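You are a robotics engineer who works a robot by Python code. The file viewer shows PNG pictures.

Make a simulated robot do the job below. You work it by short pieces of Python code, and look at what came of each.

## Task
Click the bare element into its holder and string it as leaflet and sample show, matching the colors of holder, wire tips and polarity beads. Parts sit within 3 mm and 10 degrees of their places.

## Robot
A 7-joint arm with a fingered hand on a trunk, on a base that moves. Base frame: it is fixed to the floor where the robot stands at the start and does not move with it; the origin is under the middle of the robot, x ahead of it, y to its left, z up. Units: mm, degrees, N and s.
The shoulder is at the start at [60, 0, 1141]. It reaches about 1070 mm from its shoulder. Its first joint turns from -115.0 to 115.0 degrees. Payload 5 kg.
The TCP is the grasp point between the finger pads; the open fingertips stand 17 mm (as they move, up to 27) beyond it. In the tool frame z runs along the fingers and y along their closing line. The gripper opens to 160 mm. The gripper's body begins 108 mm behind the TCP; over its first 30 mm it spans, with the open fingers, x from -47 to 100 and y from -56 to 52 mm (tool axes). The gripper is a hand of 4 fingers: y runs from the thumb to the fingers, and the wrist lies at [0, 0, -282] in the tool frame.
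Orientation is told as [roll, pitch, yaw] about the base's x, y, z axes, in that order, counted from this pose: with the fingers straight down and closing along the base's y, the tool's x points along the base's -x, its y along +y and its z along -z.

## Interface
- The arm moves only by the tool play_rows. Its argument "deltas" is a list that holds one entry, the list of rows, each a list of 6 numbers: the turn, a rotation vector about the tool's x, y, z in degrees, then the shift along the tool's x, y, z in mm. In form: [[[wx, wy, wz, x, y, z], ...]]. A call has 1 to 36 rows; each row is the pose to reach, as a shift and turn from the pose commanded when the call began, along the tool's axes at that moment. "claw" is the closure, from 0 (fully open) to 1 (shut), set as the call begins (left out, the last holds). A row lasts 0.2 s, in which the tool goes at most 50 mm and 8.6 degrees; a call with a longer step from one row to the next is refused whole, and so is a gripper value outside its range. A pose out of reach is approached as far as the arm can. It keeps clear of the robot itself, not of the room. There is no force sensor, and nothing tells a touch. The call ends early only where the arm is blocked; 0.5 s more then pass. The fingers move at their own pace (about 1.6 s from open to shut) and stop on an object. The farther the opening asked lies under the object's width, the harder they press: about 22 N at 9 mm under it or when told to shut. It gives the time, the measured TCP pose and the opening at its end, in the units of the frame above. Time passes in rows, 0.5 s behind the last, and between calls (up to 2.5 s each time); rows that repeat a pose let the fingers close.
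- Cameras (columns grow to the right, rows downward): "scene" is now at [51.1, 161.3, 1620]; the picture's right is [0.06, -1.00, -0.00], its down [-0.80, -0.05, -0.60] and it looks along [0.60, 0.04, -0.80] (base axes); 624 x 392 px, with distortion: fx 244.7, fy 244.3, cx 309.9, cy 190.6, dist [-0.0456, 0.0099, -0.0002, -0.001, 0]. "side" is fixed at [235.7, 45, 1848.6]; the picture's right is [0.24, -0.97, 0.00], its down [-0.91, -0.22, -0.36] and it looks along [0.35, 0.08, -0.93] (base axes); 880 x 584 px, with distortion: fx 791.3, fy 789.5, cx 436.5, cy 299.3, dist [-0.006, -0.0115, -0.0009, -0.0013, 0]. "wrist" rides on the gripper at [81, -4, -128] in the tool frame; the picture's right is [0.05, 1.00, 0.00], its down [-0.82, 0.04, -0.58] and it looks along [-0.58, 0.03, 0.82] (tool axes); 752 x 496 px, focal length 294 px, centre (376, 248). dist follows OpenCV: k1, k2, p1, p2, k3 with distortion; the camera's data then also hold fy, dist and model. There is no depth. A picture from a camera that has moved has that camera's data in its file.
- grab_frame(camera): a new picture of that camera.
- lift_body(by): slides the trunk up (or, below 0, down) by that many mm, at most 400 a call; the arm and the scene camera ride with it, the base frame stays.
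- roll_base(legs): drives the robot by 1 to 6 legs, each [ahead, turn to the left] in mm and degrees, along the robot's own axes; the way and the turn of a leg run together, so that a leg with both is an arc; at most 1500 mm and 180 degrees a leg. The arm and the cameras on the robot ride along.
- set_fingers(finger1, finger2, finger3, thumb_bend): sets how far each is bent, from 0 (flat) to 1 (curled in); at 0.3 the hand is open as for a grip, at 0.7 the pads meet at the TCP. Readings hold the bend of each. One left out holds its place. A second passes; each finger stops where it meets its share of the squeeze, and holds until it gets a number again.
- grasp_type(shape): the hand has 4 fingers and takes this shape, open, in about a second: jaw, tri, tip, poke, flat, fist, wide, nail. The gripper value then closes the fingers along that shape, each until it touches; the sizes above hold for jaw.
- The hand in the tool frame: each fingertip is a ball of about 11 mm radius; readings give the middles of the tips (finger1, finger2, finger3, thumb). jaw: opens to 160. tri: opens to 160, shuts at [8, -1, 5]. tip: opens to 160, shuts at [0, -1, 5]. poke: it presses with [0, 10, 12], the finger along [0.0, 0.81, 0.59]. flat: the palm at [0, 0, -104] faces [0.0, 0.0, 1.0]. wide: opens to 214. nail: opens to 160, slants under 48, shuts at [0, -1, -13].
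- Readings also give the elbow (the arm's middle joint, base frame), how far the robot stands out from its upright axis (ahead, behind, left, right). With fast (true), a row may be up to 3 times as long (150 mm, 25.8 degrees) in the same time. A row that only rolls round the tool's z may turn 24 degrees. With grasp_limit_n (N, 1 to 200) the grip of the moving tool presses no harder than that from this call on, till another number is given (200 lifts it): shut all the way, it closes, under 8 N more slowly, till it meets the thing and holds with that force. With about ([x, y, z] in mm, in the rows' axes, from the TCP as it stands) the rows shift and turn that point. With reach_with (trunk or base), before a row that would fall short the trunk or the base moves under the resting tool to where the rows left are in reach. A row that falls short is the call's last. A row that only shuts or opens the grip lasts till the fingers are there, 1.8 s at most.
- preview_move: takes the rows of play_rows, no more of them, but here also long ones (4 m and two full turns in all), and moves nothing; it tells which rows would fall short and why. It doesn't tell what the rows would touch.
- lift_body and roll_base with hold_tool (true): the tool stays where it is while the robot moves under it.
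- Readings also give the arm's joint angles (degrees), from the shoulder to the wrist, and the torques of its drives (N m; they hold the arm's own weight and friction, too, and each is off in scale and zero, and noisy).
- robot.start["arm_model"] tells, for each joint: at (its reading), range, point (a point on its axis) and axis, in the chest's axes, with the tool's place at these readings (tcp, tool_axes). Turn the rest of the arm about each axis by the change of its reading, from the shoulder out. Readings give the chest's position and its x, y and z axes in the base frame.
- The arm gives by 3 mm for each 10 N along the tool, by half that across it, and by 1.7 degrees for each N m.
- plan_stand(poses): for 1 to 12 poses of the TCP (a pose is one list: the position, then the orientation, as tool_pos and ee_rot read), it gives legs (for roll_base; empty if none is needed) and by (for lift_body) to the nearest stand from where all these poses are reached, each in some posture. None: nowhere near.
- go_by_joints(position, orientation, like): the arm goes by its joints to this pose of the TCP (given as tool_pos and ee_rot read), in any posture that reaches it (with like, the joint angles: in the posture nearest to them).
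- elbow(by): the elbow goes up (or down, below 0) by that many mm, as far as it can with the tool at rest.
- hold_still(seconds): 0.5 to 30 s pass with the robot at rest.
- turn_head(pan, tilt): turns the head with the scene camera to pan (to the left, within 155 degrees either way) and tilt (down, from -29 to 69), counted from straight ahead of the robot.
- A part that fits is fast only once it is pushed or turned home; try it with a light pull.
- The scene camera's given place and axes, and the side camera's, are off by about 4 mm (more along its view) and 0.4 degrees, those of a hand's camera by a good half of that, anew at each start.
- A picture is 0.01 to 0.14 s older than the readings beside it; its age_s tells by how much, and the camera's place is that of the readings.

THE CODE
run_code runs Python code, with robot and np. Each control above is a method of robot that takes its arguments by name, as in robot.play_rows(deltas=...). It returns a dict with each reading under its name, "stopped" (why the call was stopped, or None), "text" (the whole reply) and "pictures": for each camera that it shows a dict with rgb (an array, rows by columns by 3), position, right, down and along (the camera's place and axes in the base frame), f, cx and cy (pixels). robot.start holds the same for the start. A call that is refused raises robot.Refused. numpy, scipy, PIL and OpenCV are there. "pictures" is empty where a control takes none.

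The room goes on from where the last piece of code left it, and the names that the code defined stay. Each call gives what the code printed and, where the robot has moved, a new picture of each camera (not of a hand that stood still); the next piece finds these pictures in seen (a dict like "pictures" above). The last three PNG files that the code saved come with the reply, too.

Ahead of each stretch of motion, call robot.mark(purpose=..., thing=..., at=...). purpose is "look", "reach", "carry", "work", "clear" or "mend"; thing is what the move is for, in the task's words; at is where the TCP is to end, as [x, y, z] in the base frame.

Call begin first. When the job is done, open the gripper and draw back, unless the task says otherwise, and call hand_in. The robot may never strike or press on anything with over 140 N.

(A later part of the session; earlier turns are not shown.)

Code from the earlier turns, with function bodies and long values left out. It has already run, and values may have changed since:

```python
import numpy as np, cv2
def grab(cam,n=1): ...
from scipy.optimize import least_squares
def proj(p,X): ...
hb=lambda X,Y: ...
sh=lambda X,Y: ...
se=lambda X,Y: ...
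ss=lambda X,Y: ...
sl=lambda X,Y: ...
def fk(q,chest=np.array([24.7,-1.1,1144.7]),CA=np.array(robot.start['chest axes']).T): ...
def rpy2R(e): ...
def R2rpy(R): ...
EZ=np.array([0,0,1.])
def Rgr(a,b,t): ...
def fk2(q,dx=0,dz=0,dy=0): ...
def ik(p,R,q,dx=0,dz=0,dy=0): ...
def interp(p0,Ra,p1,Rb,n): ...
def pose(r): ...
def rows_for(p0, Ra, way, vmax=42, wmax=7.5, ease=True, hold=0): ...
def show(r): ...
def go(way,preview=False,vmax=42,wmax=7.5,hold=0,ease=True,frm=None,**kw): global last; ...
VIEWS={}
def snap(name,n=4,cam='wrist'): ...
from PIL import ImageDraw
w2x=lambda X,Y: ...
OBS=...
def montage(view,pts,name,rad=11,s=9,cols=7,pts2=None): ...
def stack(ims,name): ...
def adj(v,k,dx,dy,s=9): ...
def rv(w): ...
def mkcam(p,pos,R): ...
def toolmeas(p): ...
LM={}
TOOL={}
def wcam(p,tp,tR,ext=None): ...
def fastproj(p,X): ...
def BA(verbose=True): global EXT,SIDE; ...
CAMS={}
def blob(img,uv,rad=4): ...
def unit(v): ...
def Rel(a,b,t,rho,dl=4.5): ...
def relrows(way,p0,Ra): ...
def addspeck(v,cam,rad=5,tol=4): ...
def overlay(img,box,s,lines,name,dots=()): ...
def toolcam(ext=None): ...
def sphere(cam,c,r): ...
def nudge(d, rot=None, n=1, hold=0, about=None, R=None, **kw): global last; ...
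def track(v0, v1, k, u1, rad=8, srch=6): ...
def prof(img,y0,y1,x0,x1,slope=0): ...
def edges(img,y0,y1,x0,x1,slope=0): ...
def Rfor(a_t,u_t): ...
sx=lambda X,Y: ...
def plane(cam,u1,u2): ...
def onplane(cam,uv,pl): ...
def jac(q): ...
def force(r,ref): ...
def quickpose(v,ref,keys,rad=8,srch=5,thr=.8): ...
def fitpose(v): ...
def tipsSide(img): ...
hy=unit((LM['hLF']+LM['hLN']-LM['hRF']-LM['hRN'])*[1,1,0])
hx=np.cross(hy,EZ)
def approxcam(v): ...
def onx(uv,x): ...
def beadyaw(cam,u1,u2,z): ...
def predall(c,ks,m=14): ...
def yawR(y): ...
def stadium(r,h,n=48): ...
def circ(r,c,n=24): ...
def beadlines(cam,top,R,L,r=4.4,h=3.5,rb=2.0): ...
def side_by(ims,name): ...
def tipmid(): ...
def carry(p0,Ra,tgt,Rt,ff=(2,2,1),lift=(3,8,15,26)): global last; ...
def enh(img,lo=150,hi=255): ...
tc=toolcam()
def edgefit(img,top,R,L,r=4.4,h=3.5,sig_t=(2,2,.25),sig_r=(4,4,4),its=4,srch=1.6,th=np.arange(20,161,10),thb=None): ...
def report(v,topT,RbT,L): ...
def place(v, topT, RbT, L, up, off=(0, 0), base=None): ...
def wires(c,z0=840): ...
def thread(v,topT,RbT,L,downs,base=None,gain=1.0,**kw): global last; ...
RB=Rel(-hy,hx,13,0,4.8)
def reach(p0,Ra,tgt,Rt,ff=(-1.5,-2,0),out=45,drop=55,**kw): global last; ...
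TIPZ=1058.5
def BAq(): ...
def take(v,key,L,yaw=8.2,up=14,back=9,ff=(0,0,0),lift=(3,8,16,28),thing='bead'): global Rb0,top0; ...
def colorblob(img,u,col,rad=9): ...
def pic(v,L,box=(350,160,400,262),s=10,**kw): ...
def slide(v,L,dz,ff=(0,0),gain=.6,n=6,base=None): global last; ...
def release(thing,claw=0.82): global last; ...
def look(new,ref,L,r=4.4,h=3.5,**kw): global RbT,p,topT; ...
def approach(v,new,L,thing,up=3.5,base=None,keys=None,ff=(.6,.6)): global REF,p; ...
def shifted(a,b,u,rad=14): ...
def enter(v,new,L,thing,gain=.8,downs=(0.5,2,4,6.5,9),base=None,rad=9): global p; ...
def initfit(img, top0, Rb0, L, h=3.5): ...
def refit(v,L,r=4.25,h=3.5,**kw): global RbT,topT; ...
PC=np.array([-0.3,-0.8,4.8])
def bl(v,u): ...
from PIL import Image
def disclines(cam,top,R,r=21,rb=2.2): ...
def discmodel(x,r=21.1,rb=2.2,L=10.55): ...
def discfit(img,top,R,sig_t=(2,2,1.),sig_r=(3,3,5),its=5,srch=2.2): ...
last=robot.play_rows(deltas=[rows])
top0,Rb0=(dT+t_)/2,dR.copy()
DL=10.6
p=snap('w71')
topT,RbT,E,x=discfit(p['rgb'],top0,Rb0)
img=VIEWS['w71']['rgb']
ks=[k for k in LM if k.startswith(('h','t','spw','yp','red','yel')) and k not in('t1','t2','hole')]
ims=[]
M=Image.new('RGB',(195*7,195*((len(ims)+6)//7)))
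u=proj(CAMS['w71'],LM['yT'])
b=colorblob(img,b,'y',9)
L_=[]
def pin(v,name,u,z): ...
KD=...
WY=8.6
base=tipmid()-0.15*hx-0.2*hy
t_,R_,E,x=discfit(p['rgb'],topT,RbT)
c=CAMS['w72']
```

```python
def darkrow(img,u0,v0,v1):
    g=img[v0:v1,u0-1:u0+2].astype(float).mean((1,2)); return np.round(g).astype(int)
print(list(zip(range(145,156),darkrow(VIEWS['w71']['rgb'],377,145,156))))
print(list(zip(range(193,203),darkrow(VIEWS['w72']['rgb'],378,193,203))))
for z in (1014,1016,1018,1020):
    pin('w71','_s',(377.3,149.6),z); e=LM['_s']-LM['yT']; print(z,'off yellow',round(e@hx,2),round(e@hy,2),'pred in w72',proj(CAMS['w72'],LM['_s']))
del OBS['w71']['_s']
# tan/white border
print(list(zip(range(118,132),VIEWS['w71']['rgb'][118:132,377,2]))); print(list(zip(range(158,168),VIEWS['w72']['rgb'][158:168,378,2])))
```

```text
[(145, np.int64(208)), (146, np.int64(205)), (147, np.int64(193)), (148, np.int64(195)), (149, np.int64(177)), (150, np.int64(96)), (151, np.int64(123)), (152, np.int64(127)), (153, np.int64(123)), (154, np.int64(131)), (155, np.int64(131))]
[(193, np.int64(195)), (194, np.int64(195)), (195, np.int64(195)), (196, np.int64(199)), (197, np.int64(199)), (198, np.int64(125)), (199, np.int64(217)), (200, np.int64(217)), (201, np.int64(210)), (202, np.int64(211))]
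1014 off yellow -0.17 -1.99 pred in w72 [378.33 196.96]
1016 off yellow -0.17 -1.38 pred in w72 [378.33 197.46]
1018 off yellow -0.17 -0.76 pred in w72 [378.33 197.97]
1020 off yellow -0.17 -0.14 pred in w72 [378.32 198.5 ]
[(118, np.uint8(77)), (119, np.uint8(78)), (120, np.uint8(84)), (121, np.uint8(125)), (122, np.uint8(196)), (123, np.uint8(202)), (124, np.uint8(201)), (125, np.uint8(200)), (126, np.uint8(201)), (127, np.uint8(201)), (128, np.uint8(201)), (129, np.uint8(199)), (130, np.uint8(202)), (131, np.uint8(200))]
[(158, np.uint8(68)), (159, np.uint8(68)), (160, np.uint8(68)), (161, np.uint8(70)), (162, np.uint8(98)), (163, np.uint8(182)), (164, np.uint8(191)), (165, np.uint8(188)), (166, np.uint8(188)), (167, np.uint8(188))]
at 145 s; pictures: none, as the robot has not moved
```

```python
for nm,u,u2,zs in (('bore',(377.3,149.6),(377.7,197.6),(1020,1024,1028)),('border',(377.2,121.3),(378.2,162.3),(950,955,960,965,970))):
    for z in zs:
        pin('w71','_s',u,z); e=LM['_s']-LM['yT']; print(nm,z,'off yellow',round(e@hx,2),round(e@hy,2),'pred in w72',proj(CAMS['w72'],LM['_s']),'seen',u2)
del OBS['w71']['_s']
side_by([overlay(VIEWS['w71']['rgb'],(360,85,396,195),9,[],None),overlay(VIEWS['w72']['rgb'],(360,110,396,220),9,[],None),overlay(VIEWS['w59']['rgb'],(355,160,400,270),9,[],None)],'a.png')
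```

```text
bore 1020 off yellow -0.17 -0.14 pred in w72 [378.32 198.5 ] seen (377.7, 197.6)
bore 1024 off yellow -0.17 1.09 pred in w72 [378.32 199.58] seen (377.7, 197.6)
bore 1028 off yellow -0.17 2.33 pred in w72 [378.31 200.7 ] seen (377.7, 197.6)
border 950 off yellow -0.18 0.42 pred in w72 [378.16 159.62] seen (378.2, 162.3)
border 955 off yellow -0.18 1.51 pred in w72 [378.15 160.38] seen (378.2, 162.3)
border 960 off yellow -0.18 2.6 pred in w72 [378.15 161.18] seen (378.2, 162.3)
border 965 off yellow -0.18 3.7 pred in w72 [378.14 162.  ] seen (378.2, 162.3)
border 970 off yellow -0.17 4.79 pred in w72 [378.14 162.87] seen (378.2, 162.3)
at 145 s; pictures: a.png
```

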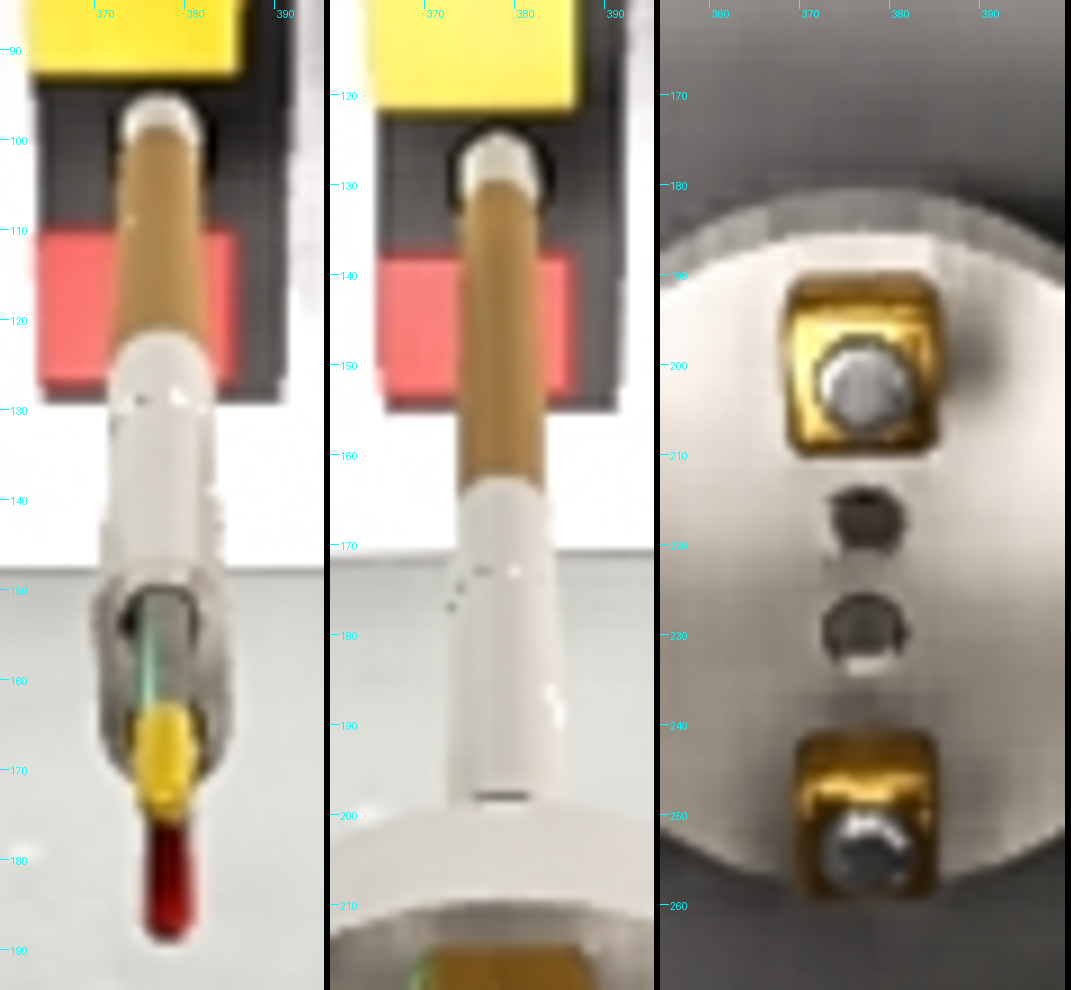

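```python
def ray(c,u): d=c['right']*(u[0]-c['cx'])/c['f']+c['down']*(u[1]-c['cy'])/c['f']+c['along']; return c['position'],d/np.linalg.norm(d)
def zat(v,u,off):
    o,d=ray(CAMS[v],u); t=((LM['yT']+off*hy-o)@hy)/(d@hy); return (o+t*d)[2]
for v,us in (('w71',[(377.2,95.2),(377.2,98.8),(377.2,121.3),(377.3,146.5)]),('w72',[(378,124.3),(378,129.6),(378.2,162.3),(377.7,197.6)])):
    print(v,[[round(zat(v,u,o),1) for o in (3.5,4.2,4.9)] for u in us])
s=grab('side',4); sc=grab('scene',4)
side_by([overlay(sc['rgb'],(305,165,345,240),12,[],None)],'a.png')
```

```text
w71 [[np.float64(843.1), np.float64(848.0), np.float64(852.8)], [np.float64(865.9), np.float64(870.4), np.float64(875.0)], [np.float64(964.1), np.float64(967.3), np.float64(970.5)], [np.float64(1026.1), np.float64(1028.4), np.float64(1030.8)]]
w72 [[np.float64(843.7), np.float64(846.8), np.float64(849.9)], [np.float64(866.7), np.float64(869.5), np.float64(872.4)], [np.float64(965.1), np.float64(967.1), np.float64(969.1)], [np.float64(1026.2), np.float64(1027.7), np.float64(1029.1)]]
at 145 s; pictures: a.png
```

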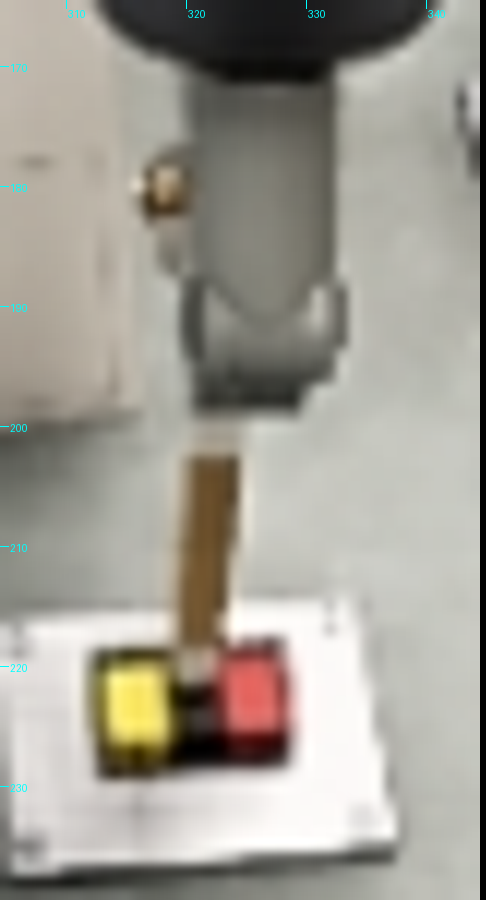

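```python
print([k for k in VIEWS]); print(CAMS['s0'].keys())
side_by([overlay(s['rgb'],(530,35,625,195),6,[],None)],'a.png')
ims=[]
for v in ('w1','w2','w3','w4'):
    c=CAMS[v]; e=(LM['rtip']+LM['ytip'])/2-LM['ball']; e/=np.linalg.norm(e); u=proj(c,LM['ball']+e*20); print(v,u)
    if 30<u[0]<720 and 30<u[1]<460:
        ims.append(overlay(VIEWS[v]['rgb'],(int(u[0])-35,int(u[1])-35,int(u[0])+35,int(u[1])+35),6,[],None,dots=[(proj(c,LM['ball']+e*d),(255,0,0)) for d in (0,10,15,20,25,30)]))
if ims: side_by(ims,'b.png')
```

```text
['w0', 'w1', 'w2', 'w3', 'w4', 's0', 'w5', 'w6', 'w7', 'w8', 'w9', 'w10', 'w11', 'w12', 'w13', 'w14', 'w15', 'w16', 'w17', 'w18', 'w19', 'w20', 'w21', 'w22', 'w23', 'w24', 'w25', 'w26', 'w27', 'w28', 'w29', 'w30', 'w31', 'w32', 'w33', 'w34', 'w35', 'w36', '_t', 'w37', 'w38', 'w39', 'w40', 'w41', 'w42', 'w43', 'w44', 'w45', 'w46', 'w47', 'w48', 'w49', 'w50', 'w51', 'w52', 'w53', 'w54', 'w55', 'w56', 'w57', 'w58', 'w59', 'w60', 'w61', 'w62', 'w63', 'w64', 'w65', 'w66', 'w67', 'w68', 'w69', 'w70', 'w70b', 'w71', 'w72']
dict_keys(['position', 'right', 'down', 'along', 'f', 'cx', 'cy', 'fy', 'dist', 'model', 'age_s', 'rgb', 'r'])
w1 [1106.72  139.4 ]
w2 [ 7746.17 -7557.97]
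w3 [ 455.41 -710.73]
w4 [391.02  24.76]
at 145 s; pictures: a.png
```

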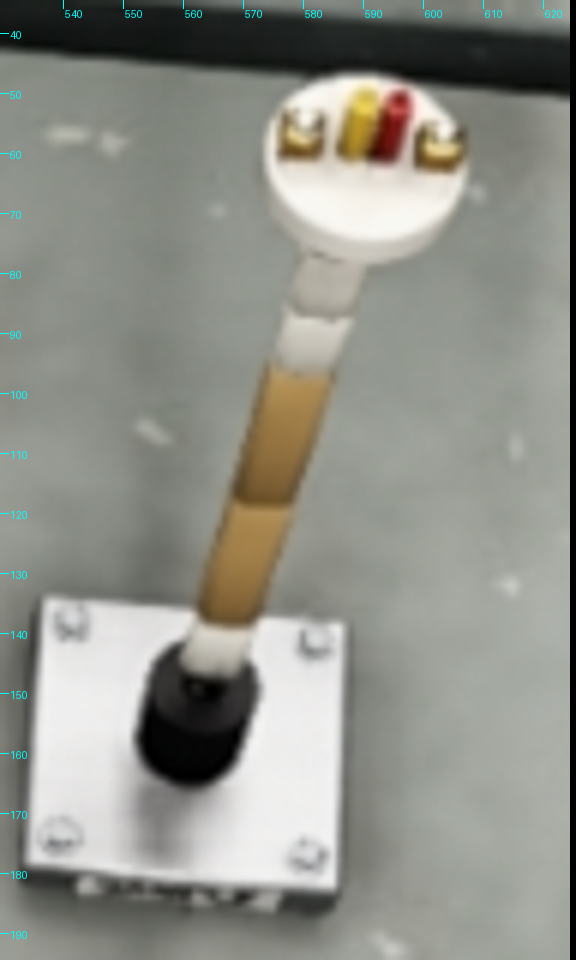

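```python
topT=(topT+t_)/2
pin('w72','d_b',(378.2,162.3),967.2); KD.append('d_b')
robot.mark(purpose="carry",thing="terminal disc",at=[float(a) for a in TOOL['w72'][0]-3.1*hy-EZ])
thread('w72',topT,RbT,DL,[0.8,0.8],base=base,gain=1.0)
p=snap('w73'); quickpose('w73','w72',KD,rad=5,srch=4,thr=.7); report('w73',topT,RbT,DL)
print(shifted('w72','w73',tuple(fastproj(tc,topT)[0]),22))
```

```text
t 146.8 pos [647.5, 147.0, 1059.3] rot [-0.2, 0.0, -85.4] grip 37.9 stopped None
   q [-50.6, 6.4, -32.7, 117.0, -14.4, 67.1, -7.0] tau [0.41, -11.34, -1.9, -9.5, -0.05, -0.3, 0.0]
   tips [[30.5, 100.1, 1.8], [-0.2, 29.8, -12.2], [-29.7, 103.6, 1.1], [-0.6, -31.2, -14.3]] [0.23, 0.65, 0.19, 0.5]
F [-0.85 -0.54  0.42]
w73 tool [ 647.23  146.85 1059.12] [ -0.24  -0.07 -85.51] d [-0.72 -0.63 -0.1  -0.03  0.03 -0.01] n 14 res {'d_hLF': 0.4, 'd_spw24': 0.1, 'd_spw33': 0.2, 'd_spw30': 0.3, 'd_spw36': 0.2, 'd_red': 0.5, 'd_yel': 0.5, 'd_tRF': 0.5, 'd_tRN': 0.3, 'd_y1': 0.6, 'd_y2': 0.2, 'd_c1': 0.8, 'd_c2': 0.2, 'd_b': 0.0}
bottom-tips: across -0.04 along 0.58 up 2.48  lean deg (hx,hy) [0.  0.2] yaw 8.7
(array([0., 0.]), 0.9822070598602295)
at 147 s; pictures: scene, wrist, side
```

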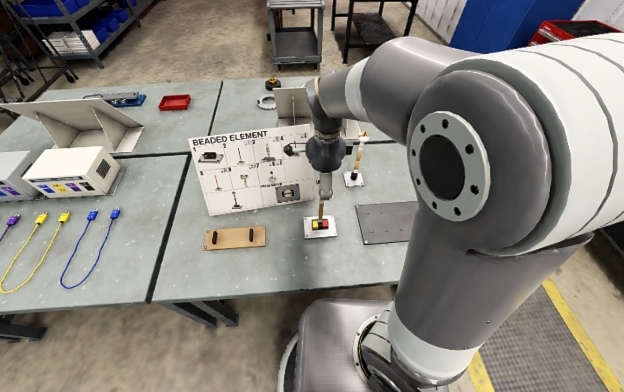

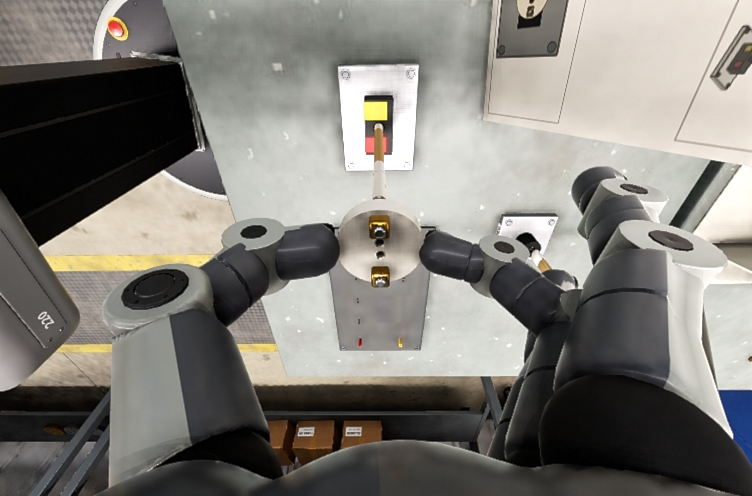

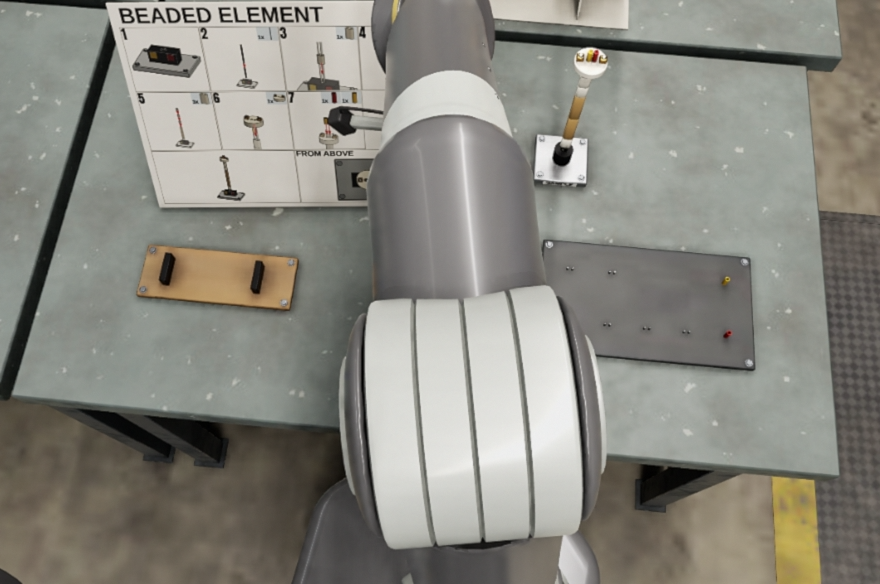

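```python
REF=last
robot.mark(purpose="work",thing="terminal disc",at=[float(a) for a in TOOL['w73'][0]-7*EZ])
thread('w73',topT,RbT,DL,[1,2.8,4.8,7],base=base,gain=.8)
p=snap('w74'); quickpose('w74','w73',KD,rad=5,srch=4,thr=.7); report('w74',topT,RbT,DL)
print(shifted('w73','w74',tuple(fastproj(tc,topT)[0]),22))
t_,R_,E,x=discfit(p['rgb'],topT,RbT); print(x); c=CAMS['w74']
side_by([overlay(p['rgb'],(320,160,440,295),6,disclines(tc,topT,RbT)+wires(c),None),overlay(p['rgb'],(320,160,440,295),6,[],None)],'a.png')
```

```text
t 148.0 pos [646.0, 145.4, 1053.5] rot [-0.2, -0.1, -85.4] grip 37.9 stopped None
   q [-50.0, 6.9, -32.8, 117.5, -13.5, 66.1, -7.7] tau [1.33, -10.56, -2.48, -8.04, 0.14, 0.22, -0.02]
   tips [[30.5, 100.1, 1.8], [-0.2, 29.8, -12.2], [-29.7, 103.6, 1.1], [-0.6, -31.2, -14.3]] [0.23, 0.65, 0.19, 0.5]
F [2.1  0.54 1.37]
w74 tool [ 646.42  146.52 1053.02] [ -0.27  -0.13 -85.49] d [ 0.21  0.67  0.15 -0.03  0.04 -0.02] n 14 res {'d_hLF': 0.3, 'd_spw24': 0.3, 'd_spw33': 0.2, 'd_spw30': 0.4, 'd_spw36': 0.2, 'd_red': 0.6, 'd_yel': 0.4, 'd_tRF': 0.3, 'd_tRN': 0.3, 'd_y1': 0.3, 'd_y2': 0.1, 'd_c1': 0.7, 'd_c2': 0.2, 'd_b': 0.3}
bottom-tips: across -0.89 along 0.37 up -3.62  lean deg (hx,hy) [0.1 0.3] yaw 8.7
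(array([0.38, 0.62]), 0.9466869235038757)
[ 0.18 -0.18  0.03  1.61 -0.69  0.32  0.03 -0.26  0.32  0.33]
at 148 s; pictures: scene, wrist, side, a.png
```

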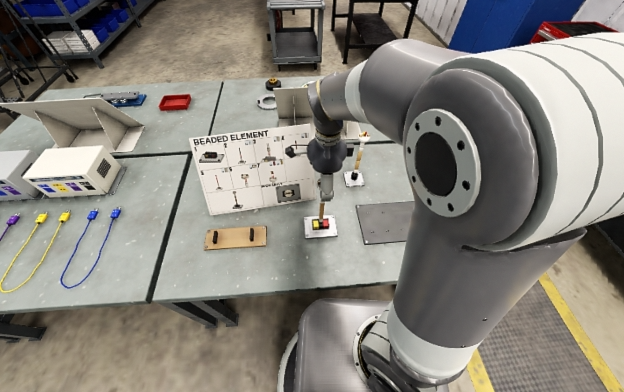

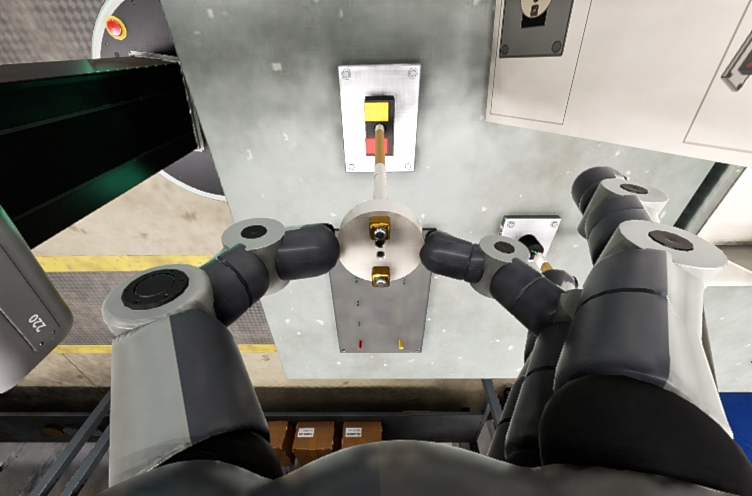

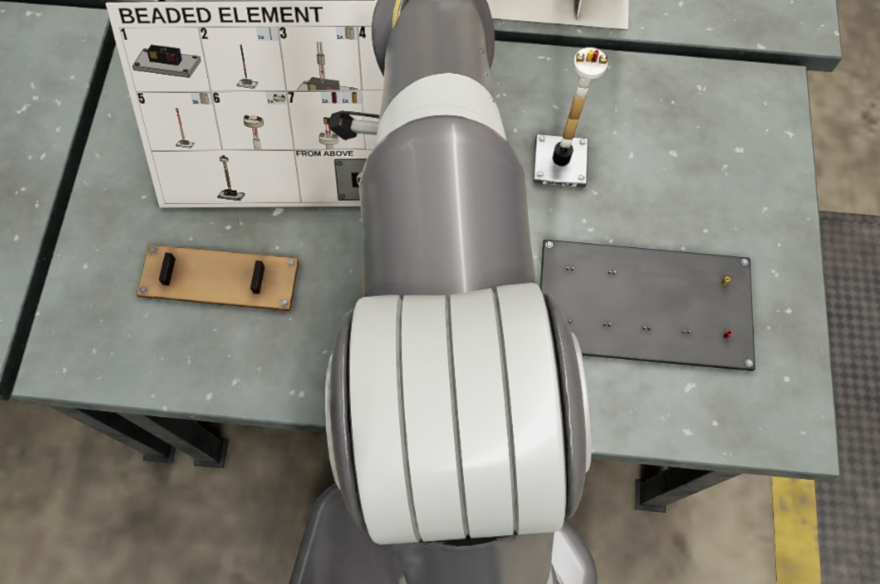

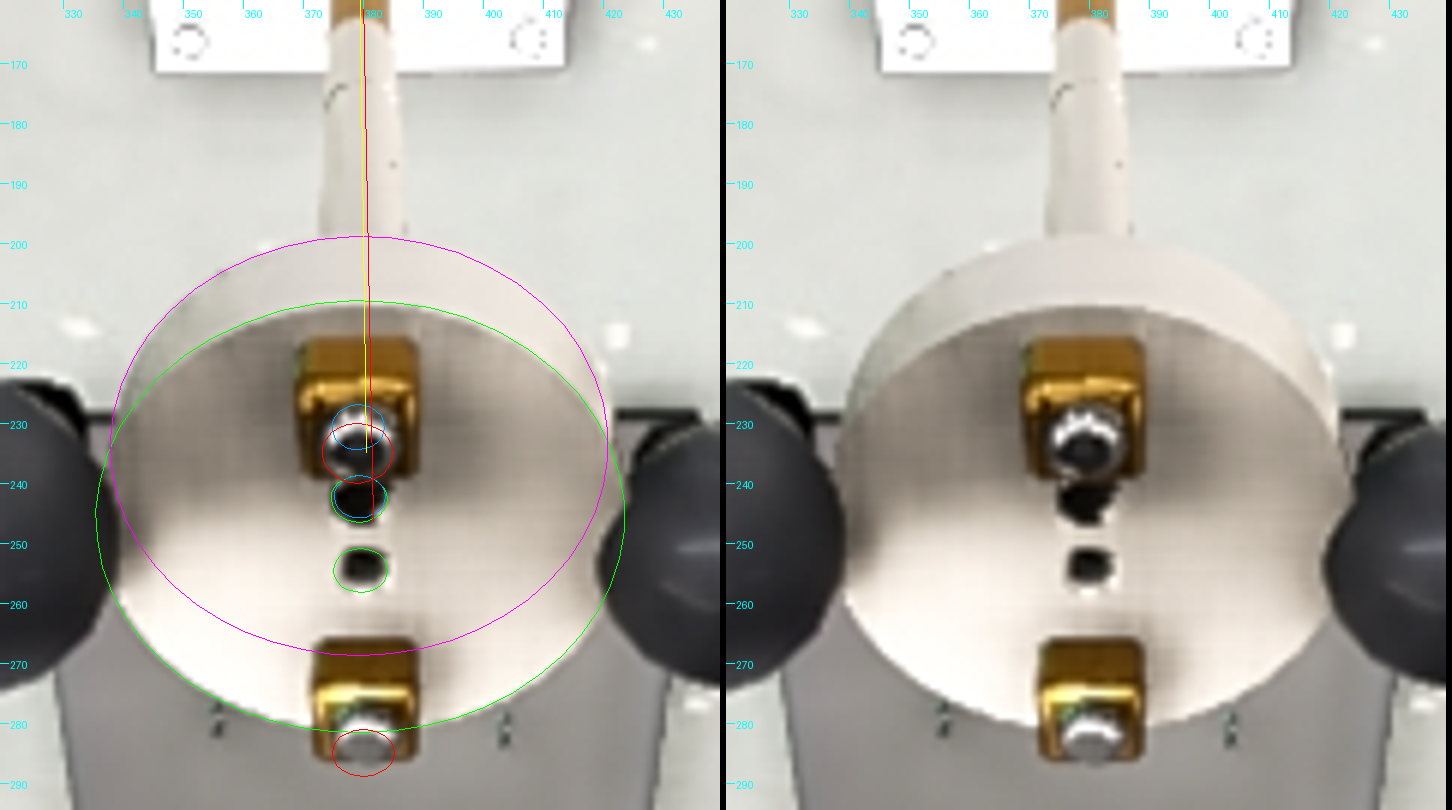

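```python
topT,RbT=t_,R_
robot.mark(purpose="work",thing="terminal disc",at=[float(a) for a in TOOL['w74'][0]-25*EZ])
slide('w74',DL,25,ff=(0.3,0),gain=.9,n=7,base=base)
p=snap('w75'); quickpose('w75','w74',KD[:-1],rad=5,srch=4,thr=.7)
t_,R_,E,x=discfit(p['rgb'],topT,RbT); print(x); report('w75',t_,R_,DL); c=CAMS['w75']
side_by([overlay(p['rgb'],(320,160,440,295),6,disclines(tc,t_,R_)+wires(c),None),overlay(p['rgb'],(320,160,440,295),6,[],None)],'a.png')
```

```text
t 149.7 pos [648.0, 145.2, 1027.9] rot [-0.2, -0.1, -85.4] grip 37.7 stopped None
   q [-51.2, 9.8, -35.2, 119.0, -9.3, 61.8, -9.2] tau [1.11, -10.87, -3.29, -7.6, 0.09, -0.13, 0.01]
   tips [[30.5, 100.1, 1.8], [-0.2, 28.2, -13.2], [-29.7, 103.6, 1.1], [-0.6, -31.2, -14.3]] [0.23, 0.66, 0.19, 0.5]
F [1.09 0.73 2.69]
w75 tool [ 647.28  146.36 1028.81] [ -0.19  -0.14 -85.51] d [-0.87  0.84  0.35 -0.05  0.01 -0.03] n 11 res {'d_hLF': 0.5, 'd_spw30': 0.6, 'd_spw36': 0.3, 'd_red': 0.8, 'd_yel': 0.6, 'd_tRF': 0.1, 'd_tRN': 0.6, 'd_y1': 0.3, 'd_y2': 0.3, 'd_c1': 0.7, 'd_c2': 0.1}
[-0.13 -0.    0.42 -3.65 -1.18  1.45  0.02 -0.46  0.    0.2 ]
bottom-tips: across 0.35 along -0.47 up -27.36  lean deg (hx,hy) [-1.9  2.3] yaw 10.4
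at 151 s; pictures: scene, wrist, side, a.png
```

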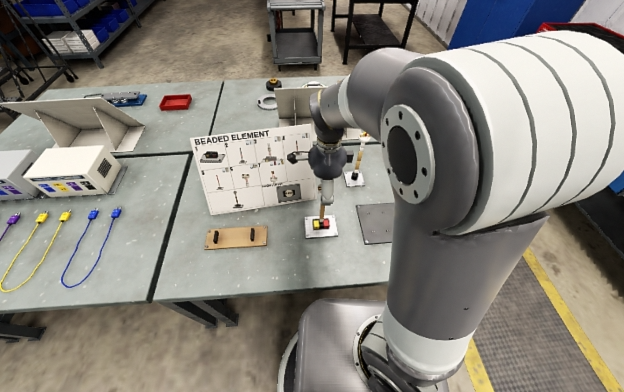

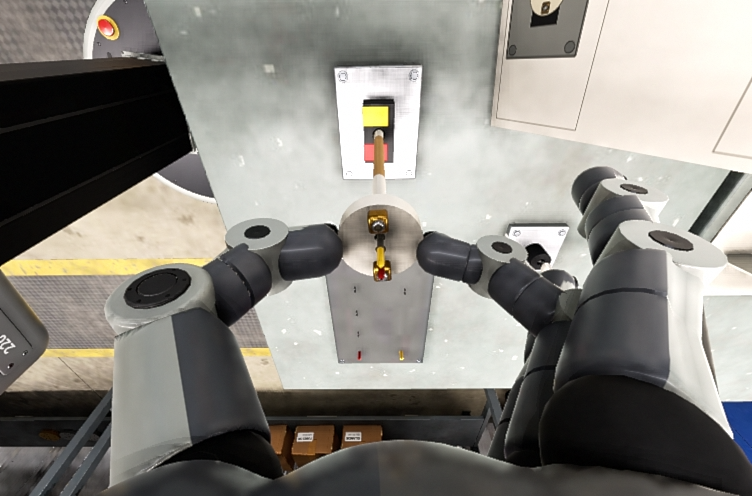

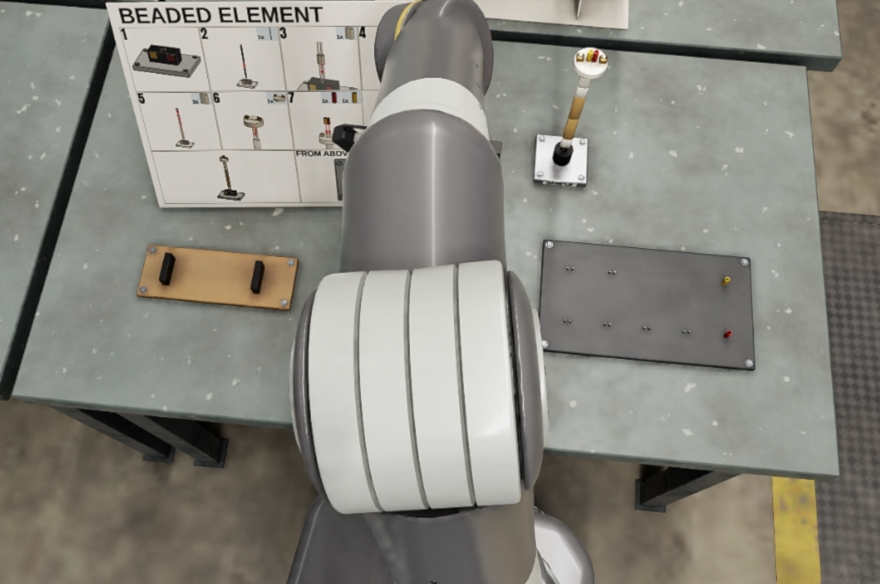

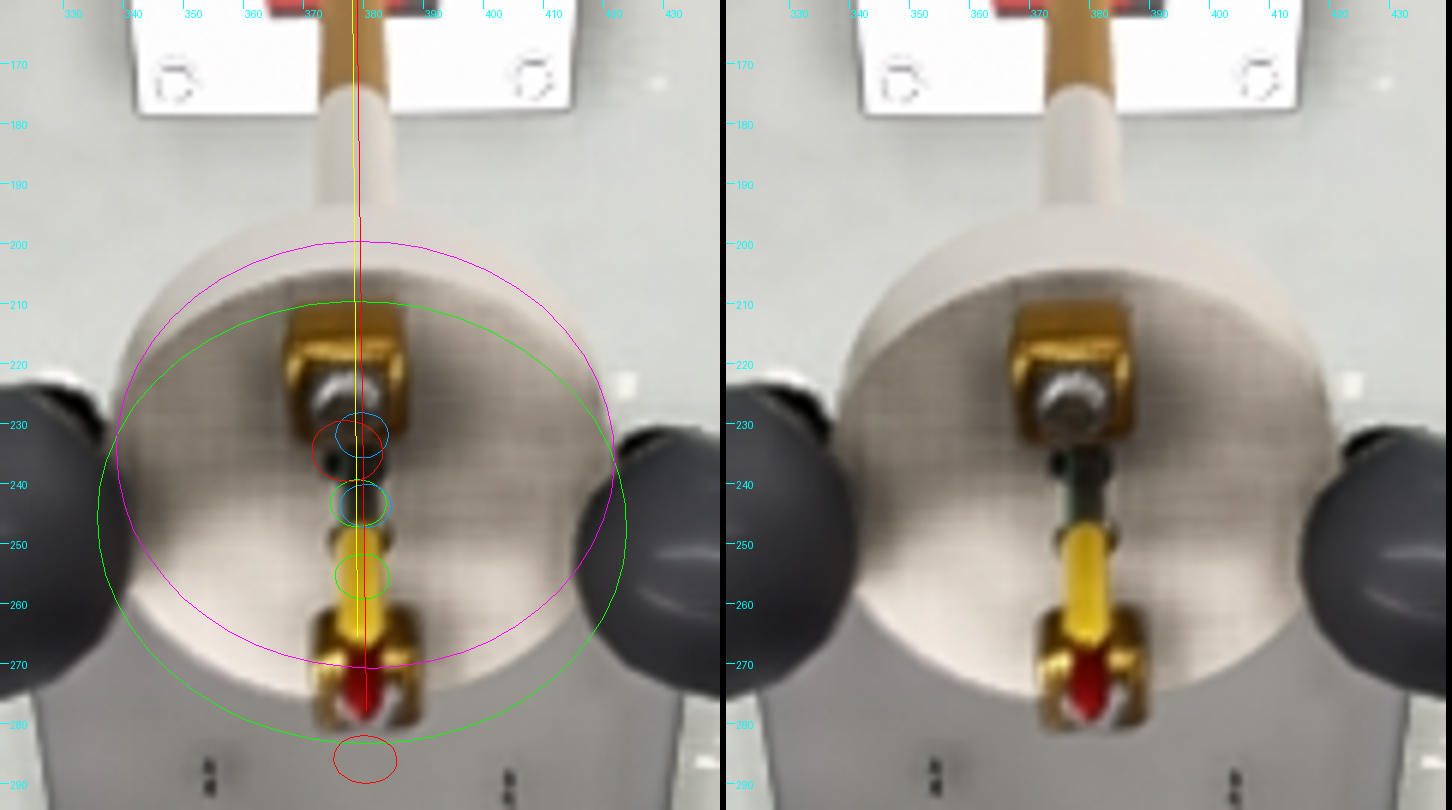

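```python
t_,R_,E,x=discfit(p['rgb'],top0+Rb0@[0,0,-4.2],Rb0); print(x); report('w75',t_,R_,DL)
side_by([overlay(p['rgb'],(320,160,440,295),6,disclines(tc,t_,R_)+wires(c),None)],'a.png')
release("terminal disc",claw=0.67)
p=snap('w76'); quickpose('w76','w75',KD[:-1],rad=5,srch=4,thr=.7)
t2_,R2_,E,x=discfit(p['rgb'],t_,R_); print(x); report('w76',t2_,R2_,DL)
side_by([overlay(p['rgb'],(320,160,440,295),6,disclines(tc,t2_,R2_)+wires(CAMS['w76']),None),overlay(p['rgb'],(320,160,440,295),6,[],None)],'b.png')
```

```text
[-0.07  0.86  0.85  0.65  0.48  1.99  0.02  0.41  0.06  0.24]
bottom-tips: across -0.20 along 1.37 up -30.48  lean deg (hx,hy) [ 0.4 -0.5] yaw 10.9
t 152.1 pos [647.2, 145.7, 1027.0] rot [-0.2, 0.0, -85.4] grip 52.0 stopped None
   q [-51.3, 9.8, -35.1, 119.1, -9.3, 61.6, -8.9] tau [0.22, -11.76, -2.3, -9.05, -0.04, -0.2, 0.15]
   tips [[30.0, 124.0, -15.6], [0.5, 37.0, -8.1], [-30.2, 119.7, -9.5], [0.0, -38.9, -10.3]] [0.02, 0.6, 0.04, 0.43]
w76 tool [ 647.22  146.09 1027.31] [ -0.22  -0.1  -85.52] d [-0.67  0.23  0.21 -0.1   0.01 -0.01] n 11 res {'d_hLF': 0.7, 'd_spw30': 0.3, 'd_spw36': 0.3, 'd_red': 1.0, 'd_yel': 0.7, 'd_tRF': 0.2, 'd_tRN': 0.5, 'd_y1': 0.6, 'd_y2': 0.2, 'd_c1': 0.4, 'd_c2': 0.5}
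[ 0.09 -0.18  1.75 -0.09 -0.21  0.32  0.03  0.4   0.12  0.26]
bottom-tips: across -0.15 along 0.92 up -30.23  lean deg (hx,hy) [ 0.2 -0.5] yaw 11.2
at 152 s; pictures: scene, wrist, side, a.png, b.png
```

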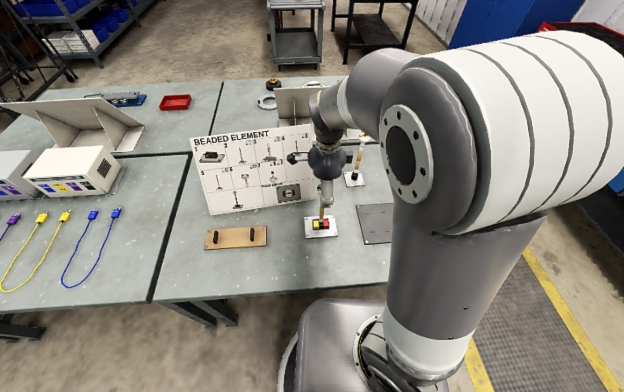

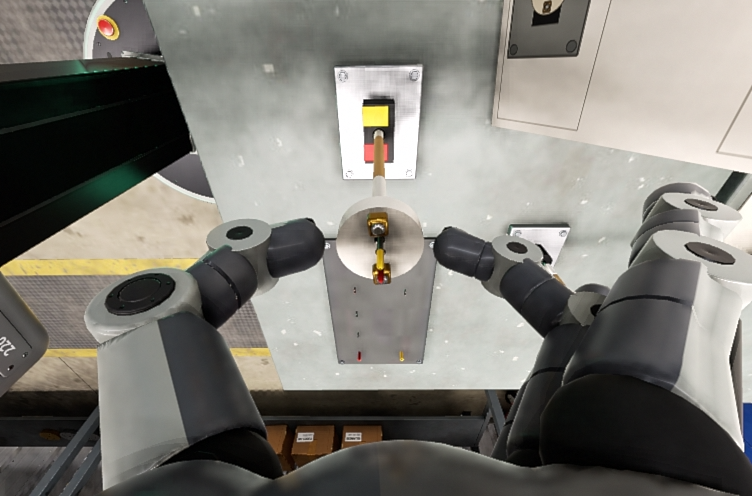

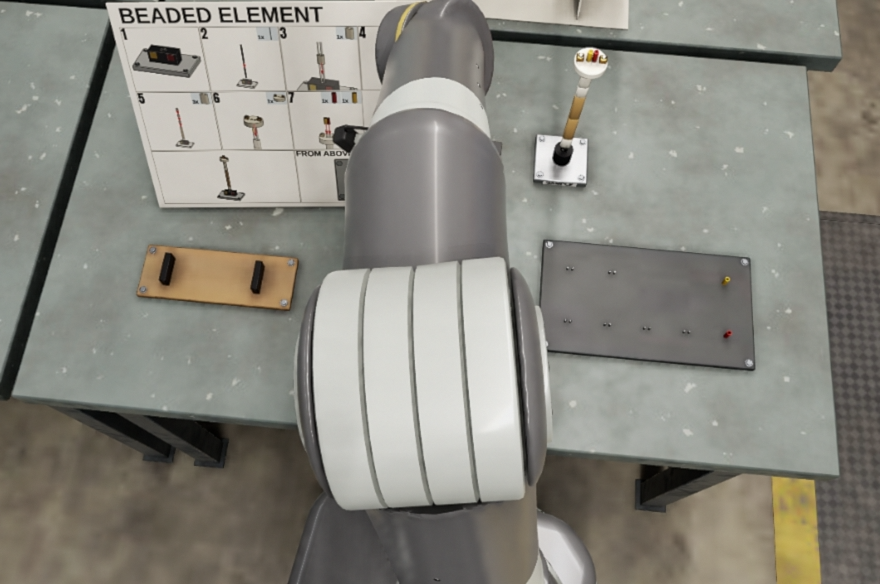

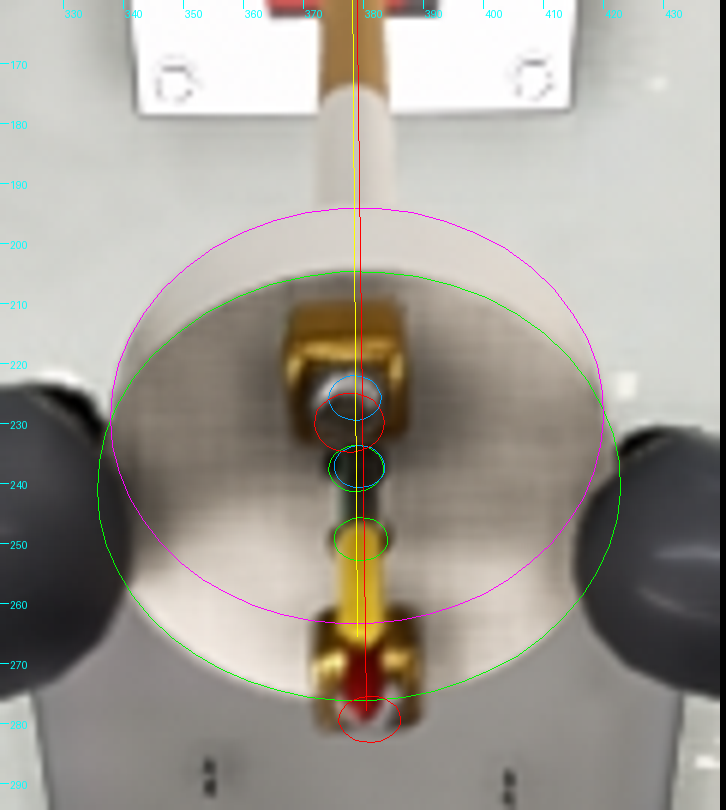

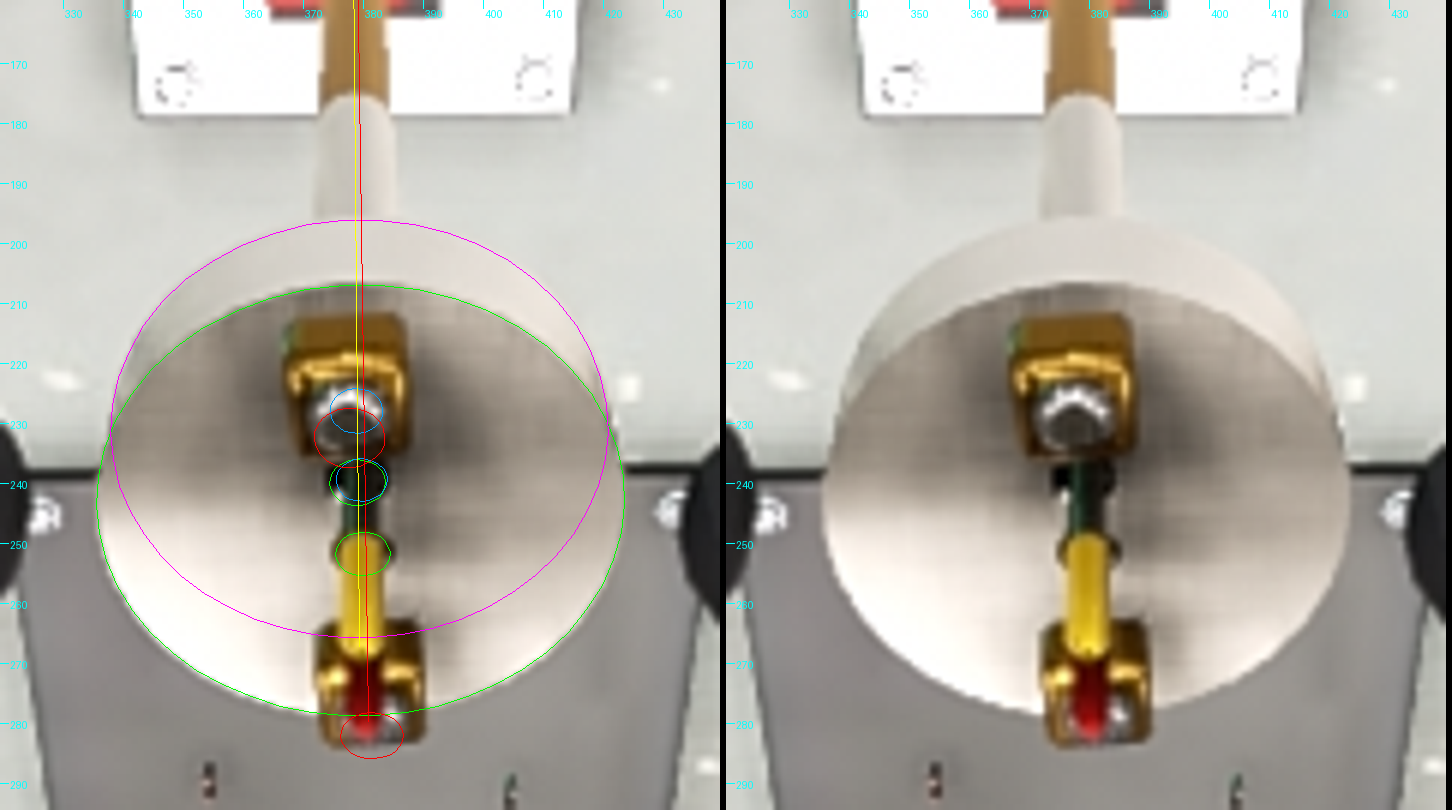

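```python
DISC_TOP=TOOL['w76'][0]+TOOL['w76'][1]@t2_; print(DISC_TOP)
robot.mark(purpose="clear",thing="terminal disc",at=[float(a) for a in last['tool_pos']])
last=robot.grasp_type(shape='tip'); show(last)
PCa=np.array(PC); tgt=np.array([665.6,-264.7,826.5])-RB@PCa
robot.mark(purpose="reach",thing="red polarity bead",at=[float(a) for a in tgt])
reach(*TOOL['w76'],tgt,RB,ff=(-0.5,-0.5,0.5),claw=0.82,grasp_limit_n=200)
p=snap('w77'); print(tgt)
c=approxcam('w77') if True else None
pr=predall(c,['red','yel','tRF','tRN','pw3a','pw3b','pw2a','pw2b','pt2a','pt2b','spw36']); print(pr)
montage('w77',pr,'a.png')
```

```text
[ 647.43  147.28 1038.87]
t 153.0 pos [646.8, 146.7, 1027.6] rot [-0.2, -0.1, -85.4] grip 157.8 stopped None
   q [-51.5, 9.7, -35.1, 119.2, -9.5, 61.6, -8.6] tau [0.94, -11.12, -2.82, -8.67, 0.04, -0.13, -0.05]
   tips [[30.0, 124.8, -15.2], [0.0, 87.6, 7.3], [-30.2, 122.6, -13.5], [-0.2, -90.6, 5.1]] [0.02, 0.31, 0.02, 0.32]
t 157.1 pos [662.3, -266.8, 830.4] rot [4.7, 13.2, -81.7] grip 29.4 stopped None
   q [16.2, 43.7, -29.0, 107.1, 29.3, 58.0, -97.1] tau [1.24, -18.92, -6.45, -5.85, 0.35, 0.52, 0.09]
   tips [[30.0, 124.8, -15.2], [-0.6, 24.2, 7.0], [-30.1, 124.2, -14.8], [0.0, -27.3, 4.5]] [0.01, 0.63, 0.01, 0.62]
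[ 666.11 -265.43  831.29]
{'red': array([384.43, 228.12]), 'yel': array([526.72, 228.53]), 'tRF': array([555.31, 266.32]), 'tRN': array([320.54, 268.42]), 'spw36': array([237.45, 123.06])}
at 157 s; pictures: scene, wrist, side, a.png
```

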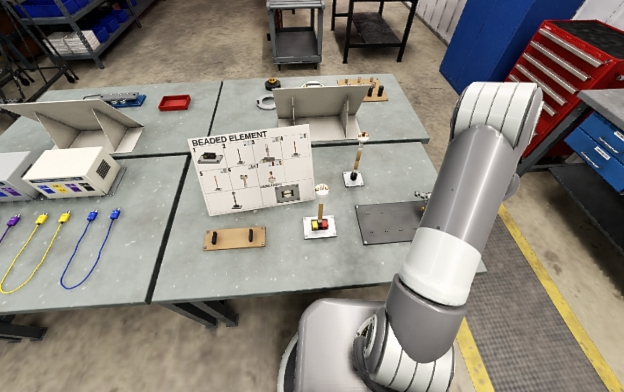

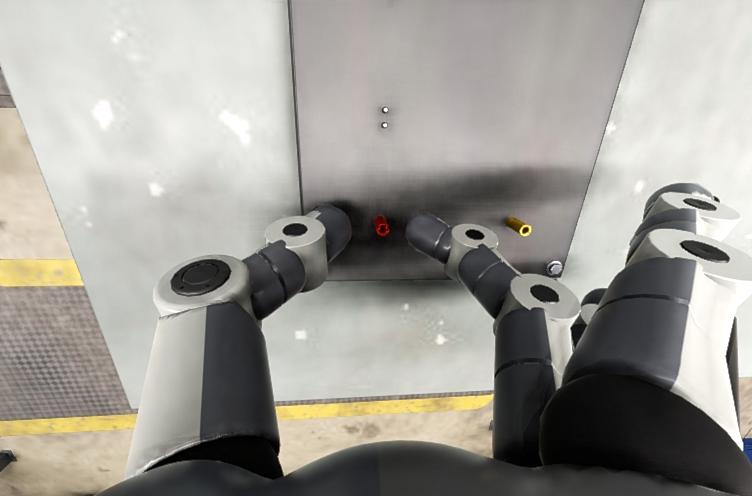

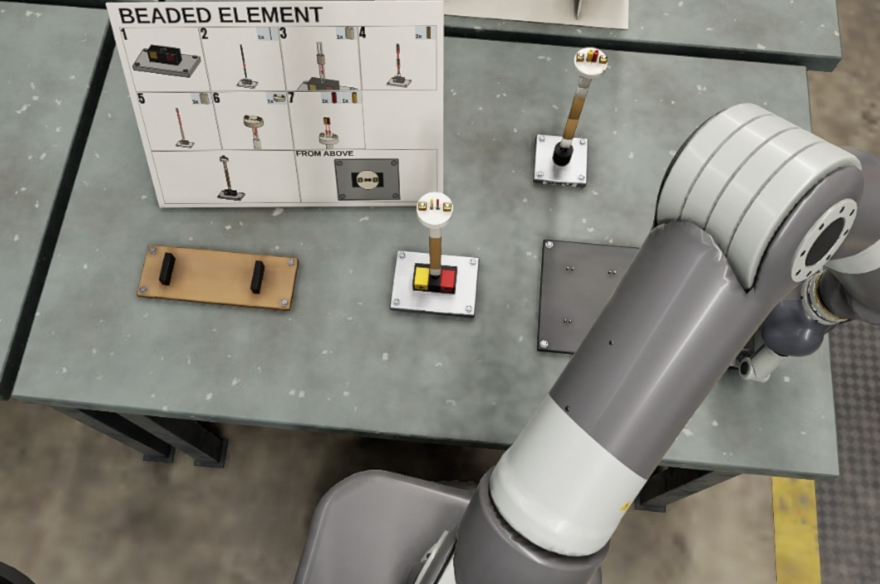

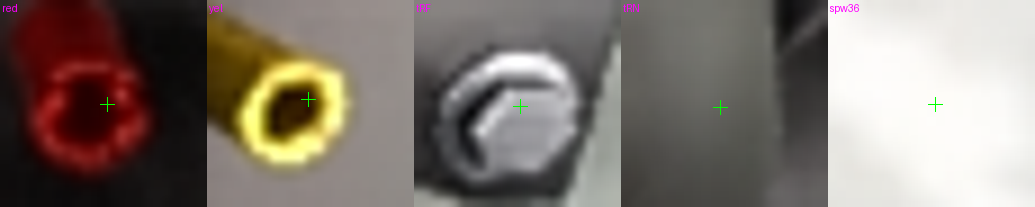

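```python
OBS['w77']={'red':(382.4,229.4),'yel':(525.2,230.05),'tRF':(554.4,267.6)}; fitpose('w77')
BL=16.
def tubelines(cam,top,R,r=3.3,rb=2.1,L=BL):
    W=lambda P:fastproj(cam,top+P@R.T)
    return [(W(circ(r,(0,0,0))),(0,255,0)),(W(circ(rb,(0,0,0))),(0,255,0)),(W(circ(r,(0,0,-L))),(255,0,255)),(W(circ(rb,(0,0,-L))),(0,160,255))]
def tubefit(img,top,R,sig_t=(2,2,.3),sig_r=(4,4,.01),its=5,srch=1.8,r=3.3,rb=2.1,L=BL,side=(3,14),sL=.2):
    g=cv2.GaussianBlur(img.astype(np.float32),(0,0),.5); x=np.zeros(9)
    def arc(t): t=np.radians(t); return np.c_[np.cos(t),np.sin(t),0*t]
    def model(x):
        Rr=R@rv(x[3:6]); d=Rr.T@(tc['position']-top); a0=np.degrees(np.arctan2(d[1],d[0]))
        a1=arc(a0+np.arange(110,251,14)); a2=arc(np.arange(0,360,30)); a3=arc(a0+np.arange(-60,61,15)); a4=arc(a0+np.array([-88,88]))
        zs=np.arange(side[0],side[1]+.1,1.5)
        P=[a1*(r+x[6]),a2*(rb+x[7]),a3*(r+x[6])-[0,0,L+x[8]]]+[a4*(r+x[6])-[0,0,z] for z in zs]; N=[a1,a2,a3]+[a4]*len(zs)
        return np.concatenate(P),np.concatenate(N)
    def W(x,P): return fastproj(tc,top+R@x[:3]+P@(R@rv(x[3:6])).T)
    for it in range(its):
        P,N=model(x); u=W(x,P); n=W(x,P+.1*N)-u; n/=np.linalg.norm(n,axis=1)[:,None]; sr=srch if it<2 else 1.1; s=np.arange(-sr,sr+.01,.1); E=[];wt=[]
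        for a,b in zip(u,n):
            f=lambda d:cv2.remap(g,(a[0]+b[0]*(s+d))[None].astype(np.float32),(a[1]+b[1]*(s+d))[None].astype(np.float32),cv2.INTER_CUBIC)[0]
            gr=np.linalg.norm(f(.5)-f(-.5),axis=1); i=gr.argmax(); E.append(a+b*s[i]); wt.append(min(1,gr[i]/12)*(0<i<len(s)-1))
        E=np.array(E);wt=np.array(wt)
        fun=lambda x:np.r_[((W(x,model(x)[0])-E)*n).sum(1)*wt/.45,x[:3]/sig_t,x[3:6]/sig_r,x[6]/.2,x[7]/.3,x[8]/sL]
        x=least_squares(fun,x,loss='soft_l1').x
    return top+R@x[:3],R@rv(x[3:6]),E[wt>.3],x
p0,Ra=TOOL['w77']; ims=[]
for k in('red','yel'):
    t_,R_,E,x=tubefit(p['rgb'],Ra.T@(LM[k]-p0),Ra.T@yawR(8.3),sig_r=(1,1,.01),sL=1); print(k,x,p0+Ra@t_,t_); u=fastproj(tc,t_)[0].astype(int)
    ims.append(overlay(enh(p['rgb'],0,170),(u[0]-24,u[1]-22,u[0]+14,u[1]+14),16,tubelines(tc,t_,R_,3.3+x[6],2.1+x[7],BL+x[8]),None,dots=[(e,(255,255,255)) for e in E]))
    if k=='red': redW=p0+Ra@t_
side_by(ims,'a.png')
print('pinch centre',p0+Ra@PCa)
```

```text
w77 tool [ 663.05 -265.58  830.02] [  4.67  13.29 -81.72] d [ 0.96  0.72 -0.56  0.    0.04  0.01] n 3 res {'red': 0.2, 'yel': 0.2, 'tRF': 0.2}
red [-0.09  0.37 -0.01 -0.83 -0.22 -0.    0.08 -0.2  -1.19] [ 665.43 -264.22  823.99] [-0.41  2.04  6.29]
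yel [ 0.04  0.14 -0.01 -0.29 -0.24 -0.   -0.04 -0.12 -0.31] [ 744.66 -253.06  824.26] [-0.7  81.81 12.46]
pinch centre [ 662.53 -264.83  825.23]
at 157 s; pictures: a.png
```

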